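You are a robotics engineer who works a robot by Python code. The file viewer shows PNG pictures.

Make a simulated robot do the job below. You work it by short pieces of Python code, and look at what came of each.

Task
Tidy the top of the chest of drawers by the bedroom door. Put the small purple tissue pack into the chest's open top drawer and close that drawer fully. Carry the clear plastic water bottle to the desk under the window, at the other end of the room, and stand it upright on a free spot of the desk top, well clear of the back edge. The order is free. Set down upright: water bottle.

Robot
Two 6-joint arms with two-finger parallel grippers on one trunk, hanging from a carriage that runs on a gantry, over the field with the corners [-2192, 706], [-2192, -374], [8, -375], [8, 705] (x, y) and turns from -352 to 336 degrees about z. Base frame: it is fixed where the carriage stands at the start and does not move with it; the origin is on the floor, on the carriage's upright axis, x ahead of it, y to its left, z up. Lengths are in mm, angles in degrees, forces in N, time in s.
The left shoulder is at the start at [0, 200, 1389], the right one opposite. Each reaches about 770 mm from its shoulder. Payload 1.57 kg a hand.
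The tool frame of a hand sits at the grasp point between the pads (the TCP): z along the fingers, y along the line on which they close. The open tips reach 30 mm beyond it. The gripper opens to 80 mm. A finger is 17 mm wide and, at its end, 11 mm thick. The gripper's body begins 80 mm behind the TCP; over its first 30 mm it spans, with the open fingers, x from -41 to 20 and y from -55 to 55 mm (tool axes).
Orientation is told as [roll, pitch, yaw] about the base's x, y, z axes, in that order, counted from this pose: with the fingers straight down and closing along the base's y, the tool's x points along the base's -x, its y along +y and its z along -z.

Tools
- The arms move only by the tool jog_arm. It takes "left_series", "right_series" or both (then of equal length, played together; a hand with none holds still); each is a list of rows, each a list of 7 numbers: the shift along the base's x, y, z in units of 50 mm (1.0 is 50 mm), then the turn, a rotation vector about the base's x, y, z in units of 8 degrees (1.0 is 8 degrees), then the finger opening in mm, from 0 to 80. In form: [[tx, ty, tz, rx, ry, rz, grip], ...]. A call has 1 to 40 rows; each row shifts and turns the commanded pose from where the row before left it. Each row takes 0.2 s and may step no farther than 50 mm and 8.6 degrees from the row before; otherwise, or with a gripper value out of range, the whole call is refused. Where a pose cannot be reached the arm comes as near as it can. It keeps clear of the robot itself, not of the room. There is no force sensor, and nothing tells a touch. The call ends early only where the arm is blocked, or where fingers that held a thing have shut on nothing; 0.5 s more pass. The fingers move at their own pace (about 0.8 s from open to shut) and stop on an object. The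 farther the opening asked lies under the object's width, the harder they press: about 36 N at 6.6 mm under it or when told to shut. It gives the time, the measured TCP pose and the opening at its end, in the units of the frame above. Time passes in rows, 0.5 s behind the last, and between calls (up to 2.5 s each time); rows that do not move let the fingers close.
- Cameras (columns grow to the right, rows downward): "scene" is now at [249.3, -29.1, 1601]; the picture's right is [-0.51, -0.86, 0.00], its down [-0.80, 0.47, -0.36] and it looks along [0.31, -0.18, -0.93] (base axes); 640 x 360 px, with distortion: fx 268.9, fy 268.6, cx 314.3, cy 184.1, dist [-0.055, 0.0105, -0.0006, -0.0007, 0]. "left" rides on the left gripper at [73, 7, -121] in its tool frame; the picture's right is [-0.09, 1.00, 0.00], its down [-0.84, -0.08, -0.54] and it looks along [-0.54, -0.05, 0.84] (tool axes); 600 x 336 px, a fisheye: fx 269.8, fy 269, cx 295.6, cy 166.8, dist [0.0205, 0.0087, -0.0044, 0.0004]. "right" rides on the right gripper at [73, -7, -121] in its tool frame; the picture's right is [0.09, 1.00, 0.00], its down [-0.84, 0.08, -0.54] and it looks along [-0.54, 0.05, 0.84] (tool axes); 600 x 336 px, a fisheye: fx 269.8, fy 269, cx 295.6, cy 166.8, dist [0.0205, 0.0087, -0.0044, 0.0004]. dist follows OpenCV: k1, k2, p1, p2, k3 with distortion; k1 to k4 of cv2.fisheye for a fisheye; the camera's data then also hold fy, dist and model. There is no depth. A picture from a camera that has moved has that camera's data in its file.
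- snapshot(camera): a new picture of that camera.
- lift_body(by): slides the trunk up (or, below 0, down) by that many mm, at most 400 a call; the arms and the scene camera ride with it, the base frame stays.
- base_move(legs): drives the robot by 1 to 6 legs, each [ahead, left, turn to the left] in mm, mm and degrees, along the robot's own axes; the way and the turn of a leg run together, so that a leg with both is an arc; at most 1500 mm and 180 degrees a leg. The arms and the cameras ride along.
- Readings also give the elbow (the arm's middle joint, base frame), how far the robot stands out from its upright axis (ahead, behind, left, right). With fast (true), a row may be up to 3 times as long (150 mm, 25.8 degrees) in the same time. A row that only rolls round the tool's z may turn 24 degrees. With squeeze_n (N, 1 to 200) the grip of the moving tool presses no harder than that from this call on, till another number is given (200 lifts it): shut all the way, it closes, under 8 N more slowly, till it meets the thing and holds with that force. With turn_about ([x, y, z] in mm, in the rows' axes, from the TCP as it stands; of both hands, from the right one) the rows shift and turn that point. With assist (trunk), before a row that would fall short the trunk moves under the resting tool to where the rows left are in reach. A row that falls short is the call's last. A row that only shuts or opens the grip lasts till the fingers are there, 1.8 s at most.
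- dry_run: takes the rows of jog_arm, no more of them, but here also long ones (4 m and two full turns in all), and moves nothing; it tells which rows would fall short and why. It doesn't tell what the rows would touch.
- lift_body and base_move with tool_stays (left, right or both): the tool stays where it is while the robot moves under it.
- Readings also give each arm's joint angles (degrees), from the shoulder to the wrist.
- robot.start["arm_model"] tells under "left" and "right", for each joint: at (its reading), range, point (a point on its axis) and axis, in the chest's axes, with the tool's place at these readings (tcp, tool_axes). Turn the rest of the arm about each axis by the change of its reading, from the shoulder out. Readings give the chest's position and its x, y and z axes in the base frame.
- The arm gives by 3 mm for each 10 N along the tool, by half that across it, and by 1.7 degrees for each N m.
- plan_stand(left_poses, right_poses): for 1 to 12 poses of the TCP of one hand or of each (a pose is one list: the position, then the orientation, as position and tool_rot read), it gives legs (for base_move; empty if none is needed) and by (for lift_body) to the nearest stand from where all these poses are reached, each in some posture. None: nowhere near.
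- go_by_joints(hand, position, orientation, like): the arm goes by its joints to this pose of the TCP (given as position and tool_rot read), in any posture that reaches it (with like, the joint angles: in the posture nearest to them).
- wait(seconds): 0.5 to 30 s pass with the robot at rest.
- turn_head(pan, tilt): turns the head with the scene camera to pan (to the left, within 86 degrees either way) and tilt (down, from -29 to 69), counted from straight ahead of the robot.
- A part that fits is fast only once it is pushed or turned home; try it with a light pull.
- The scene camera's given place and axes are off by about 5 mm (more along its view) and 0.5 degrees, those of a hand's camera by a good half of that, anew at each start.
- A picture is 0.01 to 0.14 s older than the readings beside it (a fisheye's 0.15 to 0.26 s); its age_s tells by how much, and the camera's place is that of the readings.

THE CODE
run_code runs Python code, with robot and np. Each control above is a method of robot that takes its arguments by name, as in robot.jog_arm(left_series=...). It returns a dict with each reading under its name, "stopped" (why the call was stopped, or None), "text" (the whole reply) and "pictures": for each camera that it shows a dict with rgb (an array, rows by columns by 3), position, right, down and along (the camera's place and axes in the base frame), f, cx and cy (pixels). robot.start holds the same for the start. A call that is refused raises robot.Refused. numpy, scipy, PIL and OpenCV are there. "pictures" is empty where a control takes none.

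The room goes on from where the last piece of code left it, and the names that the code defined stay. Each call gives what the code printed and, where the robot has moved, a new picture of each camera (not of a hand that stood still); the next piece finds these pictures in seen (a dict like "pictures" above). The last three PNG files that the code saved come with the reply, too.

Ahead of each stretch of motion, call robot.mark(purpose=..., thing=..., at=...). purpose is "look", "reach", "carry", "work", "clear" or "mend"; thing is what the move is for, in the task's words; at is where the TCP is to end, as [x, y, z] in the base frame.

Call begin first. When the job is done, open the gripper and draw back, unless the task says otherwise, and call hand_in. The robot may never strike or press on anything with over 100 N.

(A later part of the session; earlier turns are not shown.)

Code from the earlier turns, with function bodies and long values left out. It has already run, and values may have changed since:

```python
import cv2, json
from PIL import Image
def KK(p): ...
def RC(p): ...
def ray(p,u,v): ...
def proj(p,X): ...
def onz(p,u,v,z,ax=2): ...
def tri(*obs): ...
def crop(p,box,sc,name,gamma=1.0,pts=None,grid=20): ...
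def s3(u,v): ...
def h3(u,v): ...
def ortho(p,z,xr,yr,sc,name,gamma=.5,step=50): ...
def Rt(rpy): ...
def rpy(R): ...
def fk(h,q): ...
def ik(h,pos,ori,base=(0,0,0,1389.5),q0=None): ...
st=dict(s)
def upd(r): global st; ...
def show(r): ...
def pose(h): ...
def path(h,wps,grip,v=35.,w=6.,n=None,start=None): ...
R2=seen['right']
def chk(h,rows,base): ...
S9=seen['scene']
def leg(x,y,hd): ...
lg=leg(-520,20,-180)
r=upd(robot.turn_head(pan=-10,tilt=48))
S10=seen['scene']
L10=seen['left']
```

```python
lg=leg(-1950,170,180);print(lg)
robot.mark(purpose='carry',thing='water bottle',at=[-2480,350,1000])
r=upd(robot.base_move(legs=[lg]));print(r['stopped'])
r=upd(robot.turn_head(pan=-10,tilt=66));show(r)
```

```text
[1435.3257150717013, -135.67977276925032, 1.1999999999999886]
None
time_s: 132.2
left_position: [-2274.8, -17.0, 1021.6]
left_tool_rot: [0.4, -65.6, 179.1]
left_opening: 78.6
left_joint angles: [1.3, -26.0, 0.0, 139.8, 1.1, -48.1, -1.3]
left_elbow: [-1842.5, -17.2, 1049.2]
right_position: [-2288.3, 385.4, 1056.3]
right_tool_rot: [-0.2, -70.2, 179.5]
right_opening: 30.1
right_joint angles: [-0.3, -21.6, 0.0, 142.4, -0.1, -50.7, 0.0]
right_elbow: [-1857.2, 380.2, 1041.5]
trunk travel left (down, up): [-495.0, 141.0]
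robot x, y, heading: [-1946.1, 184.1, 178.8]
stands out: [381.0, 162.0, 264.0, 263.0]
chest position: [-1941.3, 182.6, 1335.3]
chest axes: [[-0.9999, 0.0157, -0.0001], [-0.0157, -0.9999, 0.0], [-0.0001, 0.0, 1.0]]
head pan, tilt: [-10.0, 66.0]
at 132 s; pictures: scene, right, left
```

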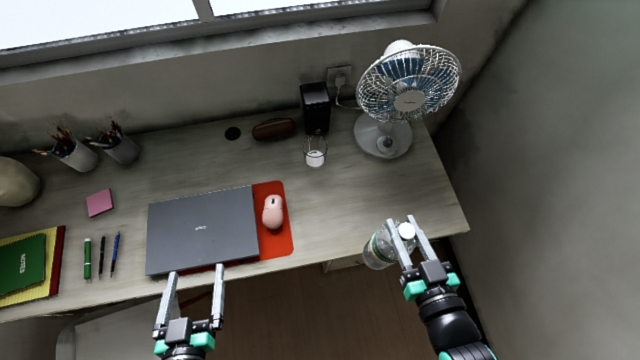

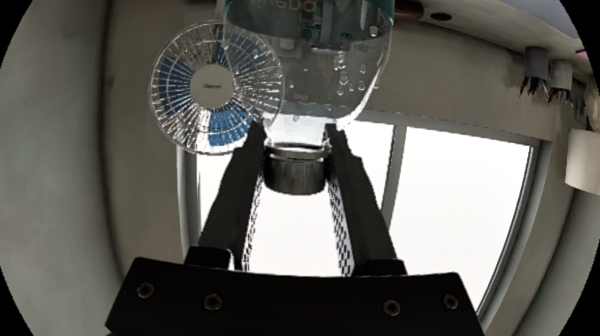

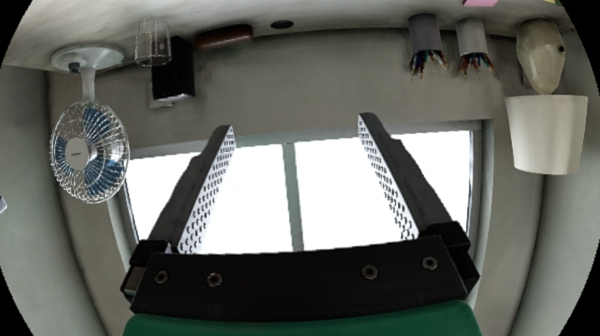

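```python
S11,L11,R11=seen['scene'],seen['left'],seen['right']
def blob(p,u,v,r,thr=None):
    a=p['rgb'][v-r:v+r+1,u-int(1.6*r):u+int(1.6*r)+1].mean(2);t=(a.min()+np.median(a))/2 if thr is None else thr
    n,l,stt,c=cv2.connectedComponentsWithStats((a<t).astype(np.uint8));k=1+np.argmax(stt[1:,4]);return c[k]+[u-int(1.6*r),v-r]
g=[(S11,*blob(S11,233,133,10)),(L11,*blob(L11,282,24,8)),(R11,*blob(R11,441,16,8))];print([x[1:] for x in g])
print('grommet',tri(*g),tri(g[0],g[1]),tri(g[0],g[2]),tri(*g,(S10,256,59.4)))
print('FR corner',tri((S11,470,229.5),(S10,370.7,83.3),(L10,166,98.5)))
print('pad FR',tri((S11,293,254),(S10,284,88.5)))
print('fan hub',tri((S11,409,102),(L11,77,153),(R11,212,86)))
print('glass base',tri((S11,315,158),(L11,153,26)))
Image.fromarray(np.hstack([ortho(p,733,(-2980,-2250),(-100,760),1,'t.png',.7,step=100) for p in (S11,L11)])).save('a.png')
Image.fromarray(np.hstack([cv2.resize(p['rgb'][0:220,200:420],None,fx=3,fy=3,interpolation=cv2.INTER_CUBIC) for p in(R2,R11)])).save('b.png')
```

```text
[(np.float64(232.33918128654972), np.float64(133.06432748538012)), (np.float64(281.6363636363636), np.float64(24.689393939393938)), (np.float64(440.5079365079365), np.float64(16.30952380952381))]
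grommet (array([-2807.9,    13.9,   734.5]), [6.2, 6.5, 5.5]) (array([-2812.8,    15.5,   733.6]), [5.5, 5.5]) (array([-2817.6,     6.3,   727.6]), [3.1, 3.1]) (array([-2808.3,    11.5,   738.1]), [3.0, 9.9, 7.3, 11.9])
FR corner (array([-2312.7,   716.6,   732.8]), [2.3, 12.3, 10.9])
pad FR (array([-2343.1,   157.4,   746.4]), [2.7, 2.7])
fan hub (array([-2625.3,   531.7,  1001.1]), [0.2, 0.8, 0.8])
glass base (array([-2646.5,   287.6,   744.9]), [3.0, 3.0])
at 132 s; pictures: t.png, a.png, b.png
```

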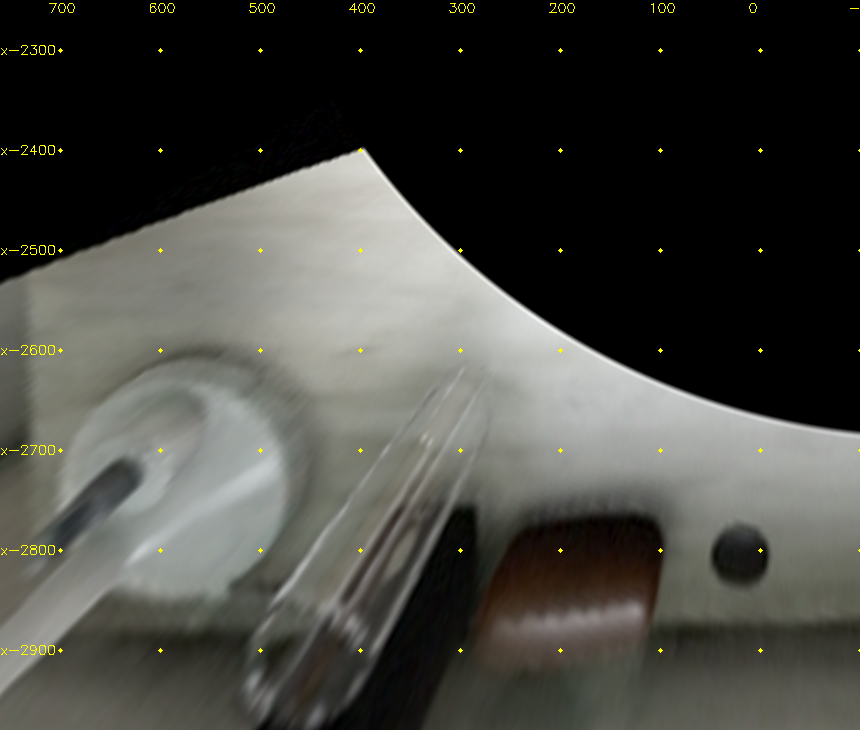

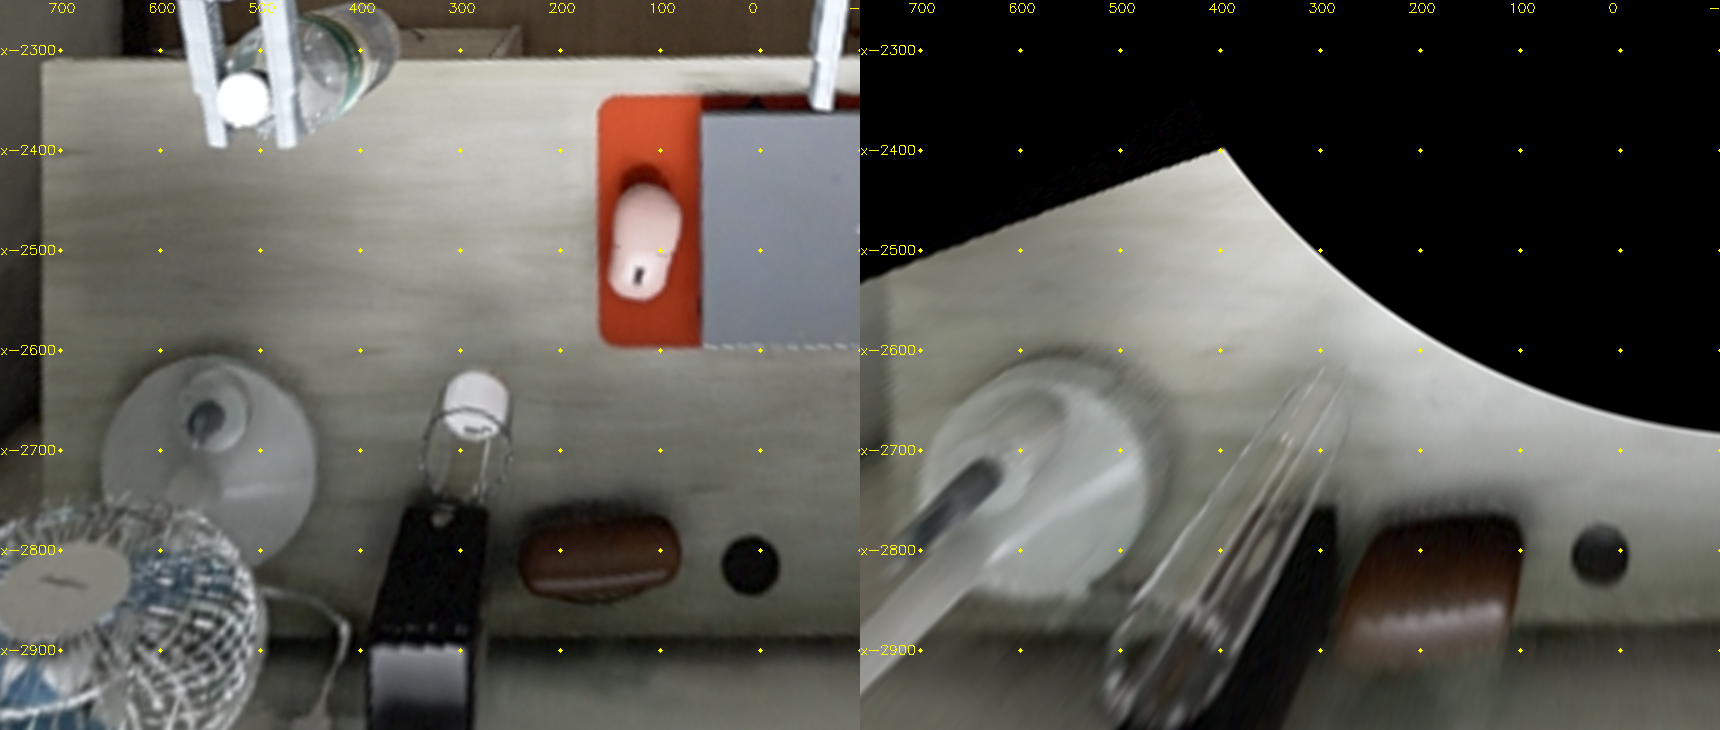

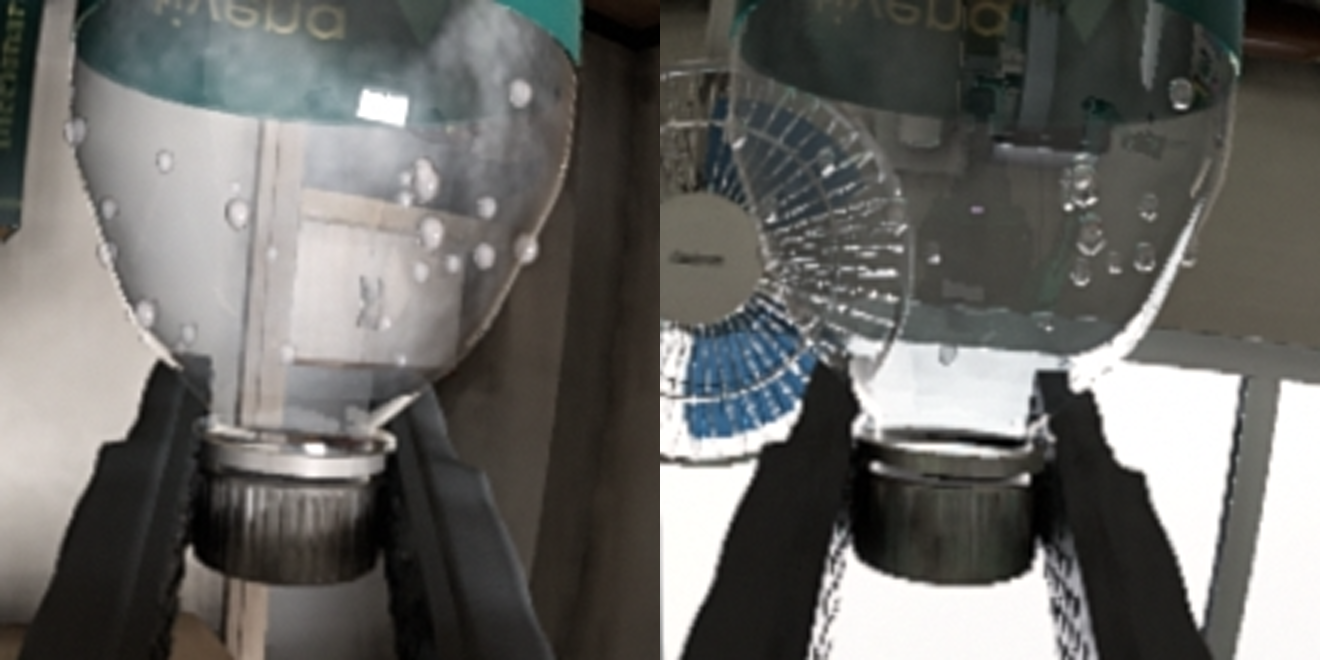

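```python
robot.mark(purpose='carry',thing='water bottle',at=[-2460,370,1000])
rr=path('right',[((-2410,374,1050),(-0.4,-70,179.5)),((-2455,370.5,1030),None),((-2460,370,1012),None)],0,v=24)
rr+=[[0,0,-.05,0,0,0,0]]*2+[[0,0,-.04,0,0,0,0]]*3
d=robot.dry_run(right_series=rr);print(d['text'])
if 'every row' in d['text']:
    r=upd(robot.jog_arm(right_series=rr));print(r['stopped'],r['right_position'],r['right_tool_rot'],r['right_opening'],r['right_joint angles'])
```

```text
every row is in reach
None [-2459.9, 370.2, 1003.4] [-0.2, -70.2, 179.7] 30.1 [-3.5, 8.2, 0.0, 99.1, -5.1, -37.2, 5.0]
at 136 s; pictures: scene, right
```

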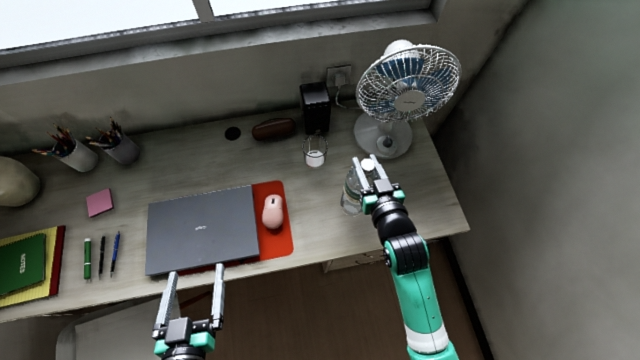

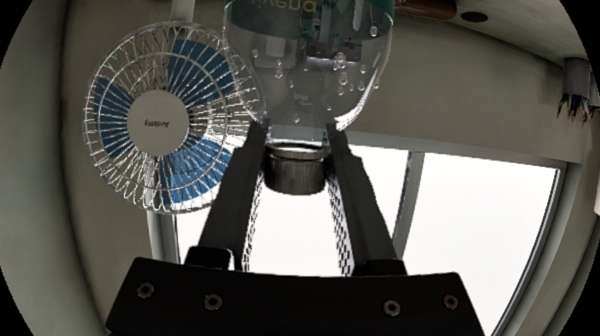

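```python
Ra=seen['right'];La=robot.snapshot(camera='left')['pictures']['left']
r=upd(robot.jog_arm(right_series=[[0,0,-.03,0,0,0,0]]*2));print(r['stopped'],r['right_position'],r['right_tool_rot'],r['right_opening'],r['right_joint angles'])
Rb=robot.snapshot(camera='right')['pictures']['right'];Lb=robot.snapshot(camera='left')['pictures']['left']
def shift(a,b,box):
    x0,y0,x1,y1=box;f=lambda p:p['rgb'][y0:y1,x0:x1].mean(2).astype(np.float32)
    return cv2.phaseCorrelate(f(a),f(b),cv2.createHanningWindow((x1-x0,y1-y0),cv2.CV_32F))
print('fan',shift(Ra,Rb,(90,40,220,200)),'window',shift(Ra,Rb,(385,120,560,220)),'bottle',shift(Ra,Rb,(240,0,400,60)),'cap',shift(Ra,Rb,(265,135,330,205)))
print(proj(Lb,[[-2460,370,736],[-2460,370,1003]]))
print('bottle in left',shift(La,Lb,(20,60,100,170)))
crop(La,(0,0,170,200),5,'a.png',.8,pts=[[-2460,370,736]]);crop(Lb,(0,0,170,200),5,'b.png',.8)
```

```text
None [-2460.1, 370.2, 1003.4] [-0.2, -70.3, 179.6] 30.1 [-3.5, 8.2, 0.0, 99.0, -5.1, -37.1, 5.1]
fan ((0.5594417407041306, 0.6890873029050795), 0.6874022965961032) window ((-0.30310724174614734, -0.001824843361838191), 0.9207263080808852) bottle ((-0.08457235385174044, 0.08119352365326549), 1.0012907509009044) cap ((-0.0349201712459859, -0.017654280890788243), 0.9573847125341863)
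[[ 66.5   5.7]
 [ 67.9 155.5]]
bottle in left ((0.13164578148796835, -0.7503206483126661), 0.9881432632605235)
at 136 s; pictures: scene, a.png, b.png
```

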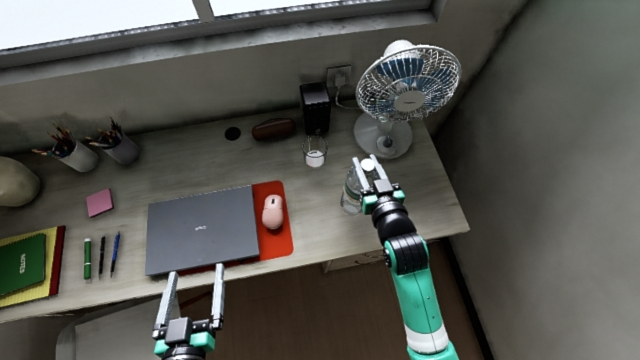

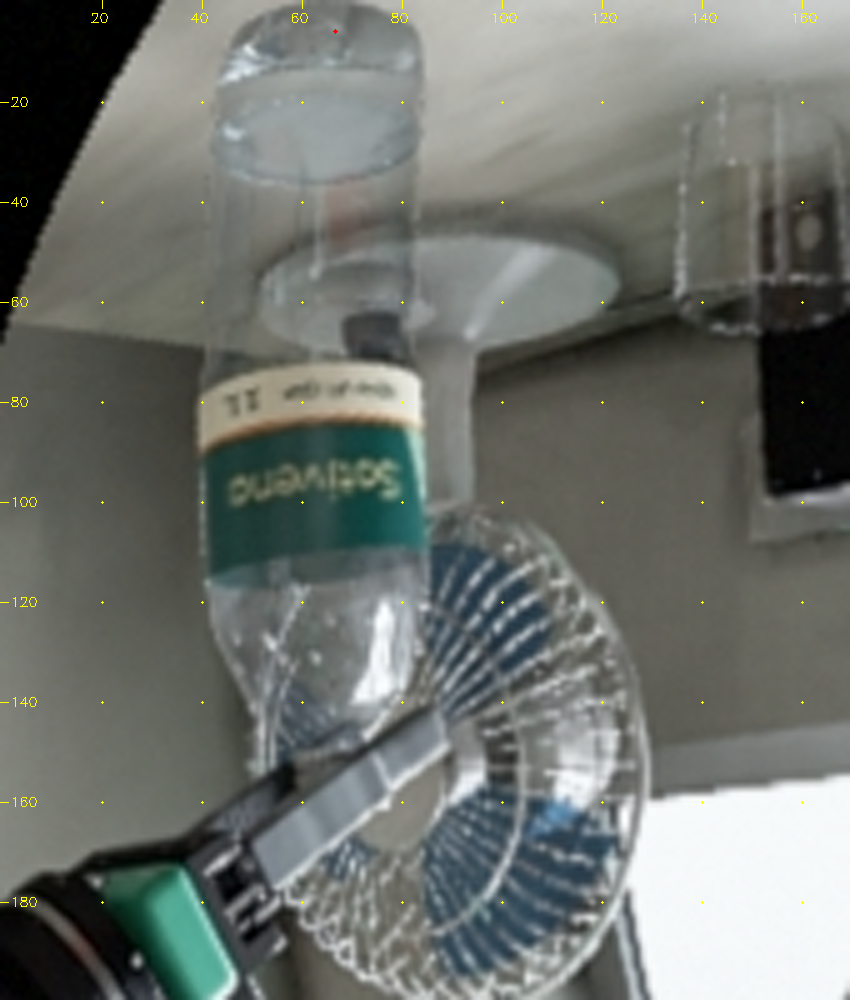

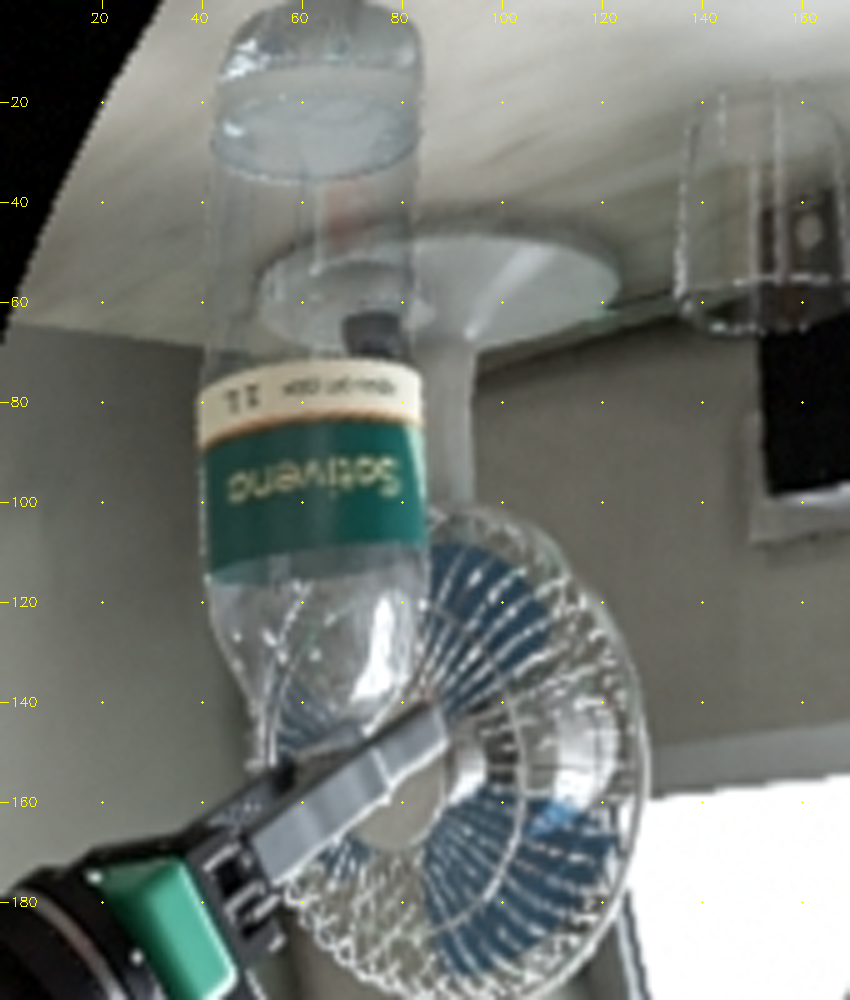

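```python
robot.mark(purpose='clear',thing='water bottle',at=[-2300,372,1045])
rr=[[0,0,.06,0,0,0,0],[0,0,.02,0,0,0,34],[0,0,0,0,0,0,50],[0,0,0,0,0,0,80]]
rr+=path('right',[((-2300,372,1045),None)],80,v=30)
r=upd(robot.jog_arm(right_series=rr));show(r)
Sf=robot.snapshot(camera='scene')['pictures']['scene'];Lf=robot.snapshot(camera='left')['pictures']['left']
crop(Sf,(260,90,480,290),5,'a.png',.8,pts=[[-2460,370,738],[-2460,370,1016]]);crop(Lf,(0,0,170,200),5,'b.png',.8,pts=[[-2460,370,738],[-2460,370,1016]])
```

```text
time_s: 140.1
left_position: [-2274.9, -16.9, 1021.6]
left_tool_rot: [0.4, -65.6, 179.1]
left_opening: 78.6
left_joint angles: [1.3, -26.0, 0.0, 139.8, 1.1, -48.1, -1.3]
left_elbow: [-1844.4, -14.4, 1047.2]
right_position: [-2299.8, 372.3, 1043.9]
right_tool_rot: [-0.2, -70.1, 179.4]
right_opening: 80.2
right_joint angles: [-5.3, -20.1, 0.0, 138.2, -6.4, -48.2, 6.0]
right_elbow: [-1866.4, 387.9, 1040.5]
right joints allow a turn about the tool's z of: [160.0, -180.0]
trunk travel left (down, up): [-495.0, 141.0]
robot x, y, heading: [-1946.0, 184.1, 178.8]
stands out: [393.0, 162.0, 264.0, 268.0]
chest position: [-1941.3, 182.7, 1335.3]
chest axes: [[-0.9999, 0.0157, 0.0], [-0.0157, -0.9999, 0.0], [0.0, 0.0, 1.0]]
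head pan, tilt: [-10.0, 66.0]
at 140 s; pictures: scene, right, a.png, b.png
```

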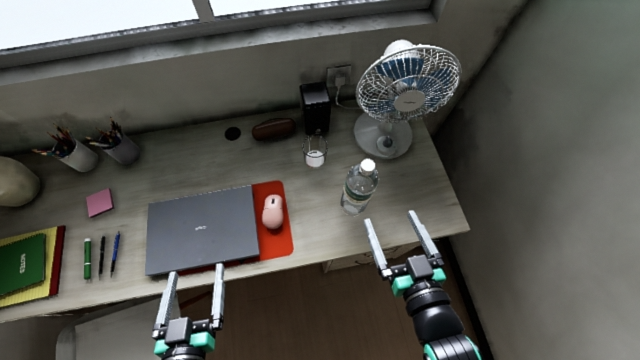

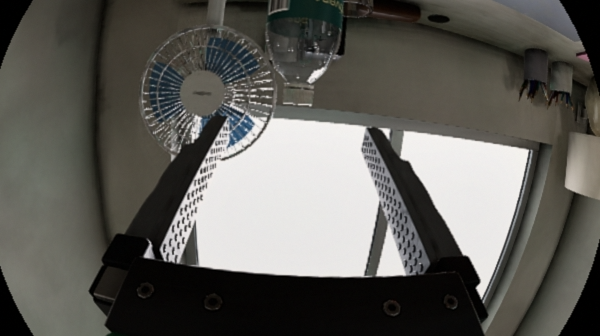

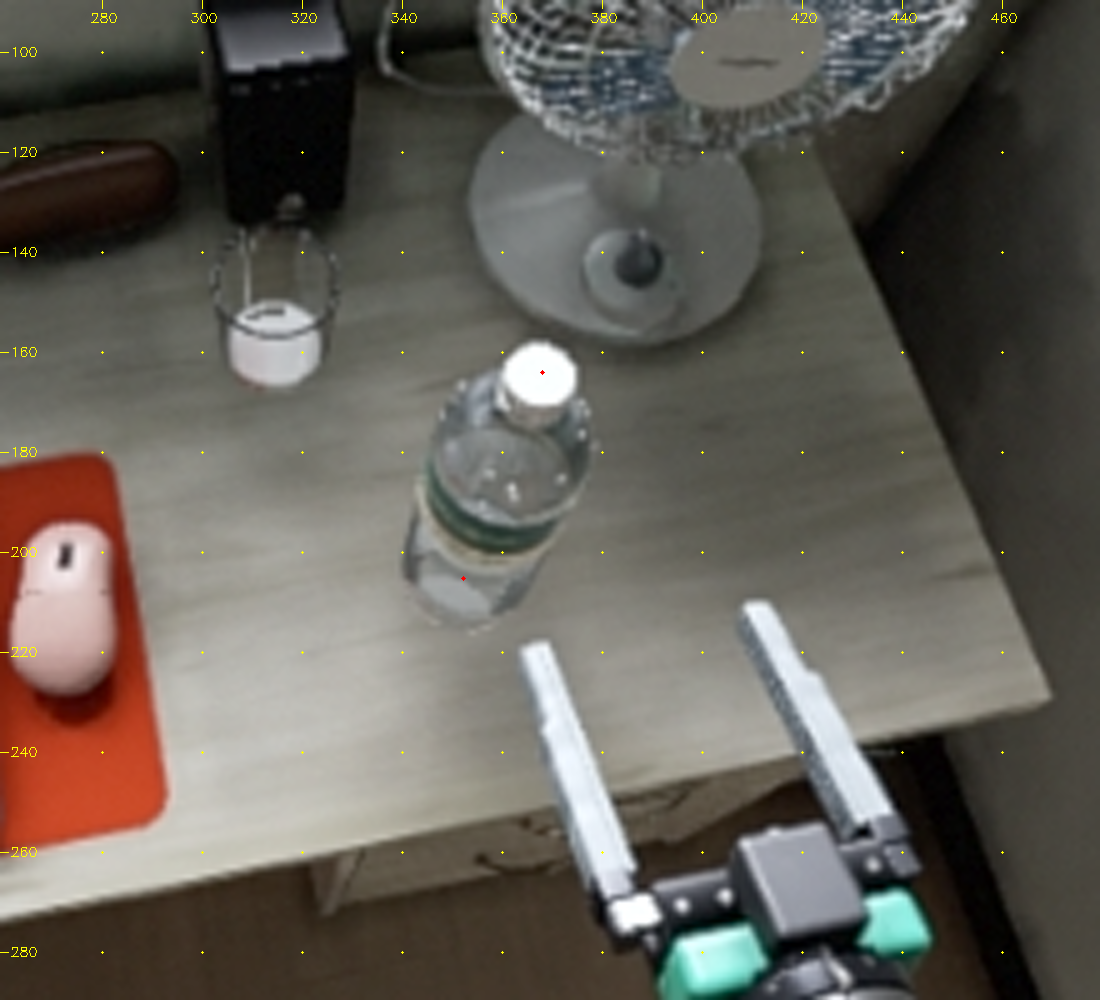

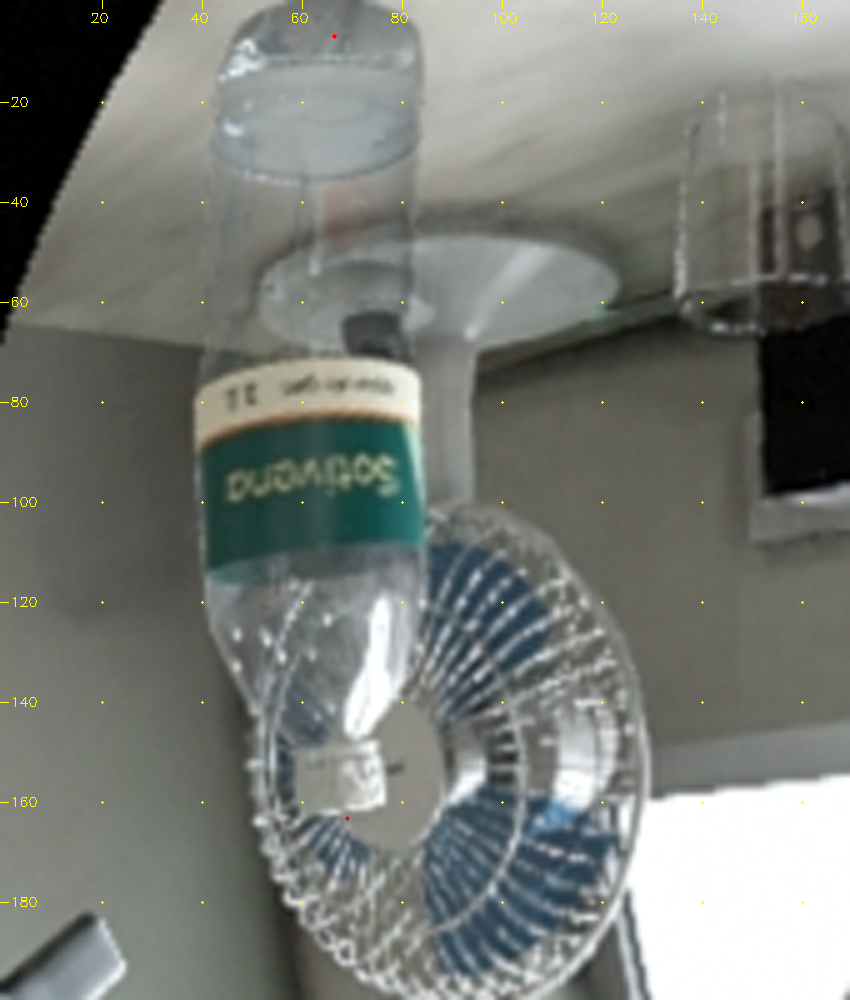

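Request:
hand_in()

```text
Handed in.
```

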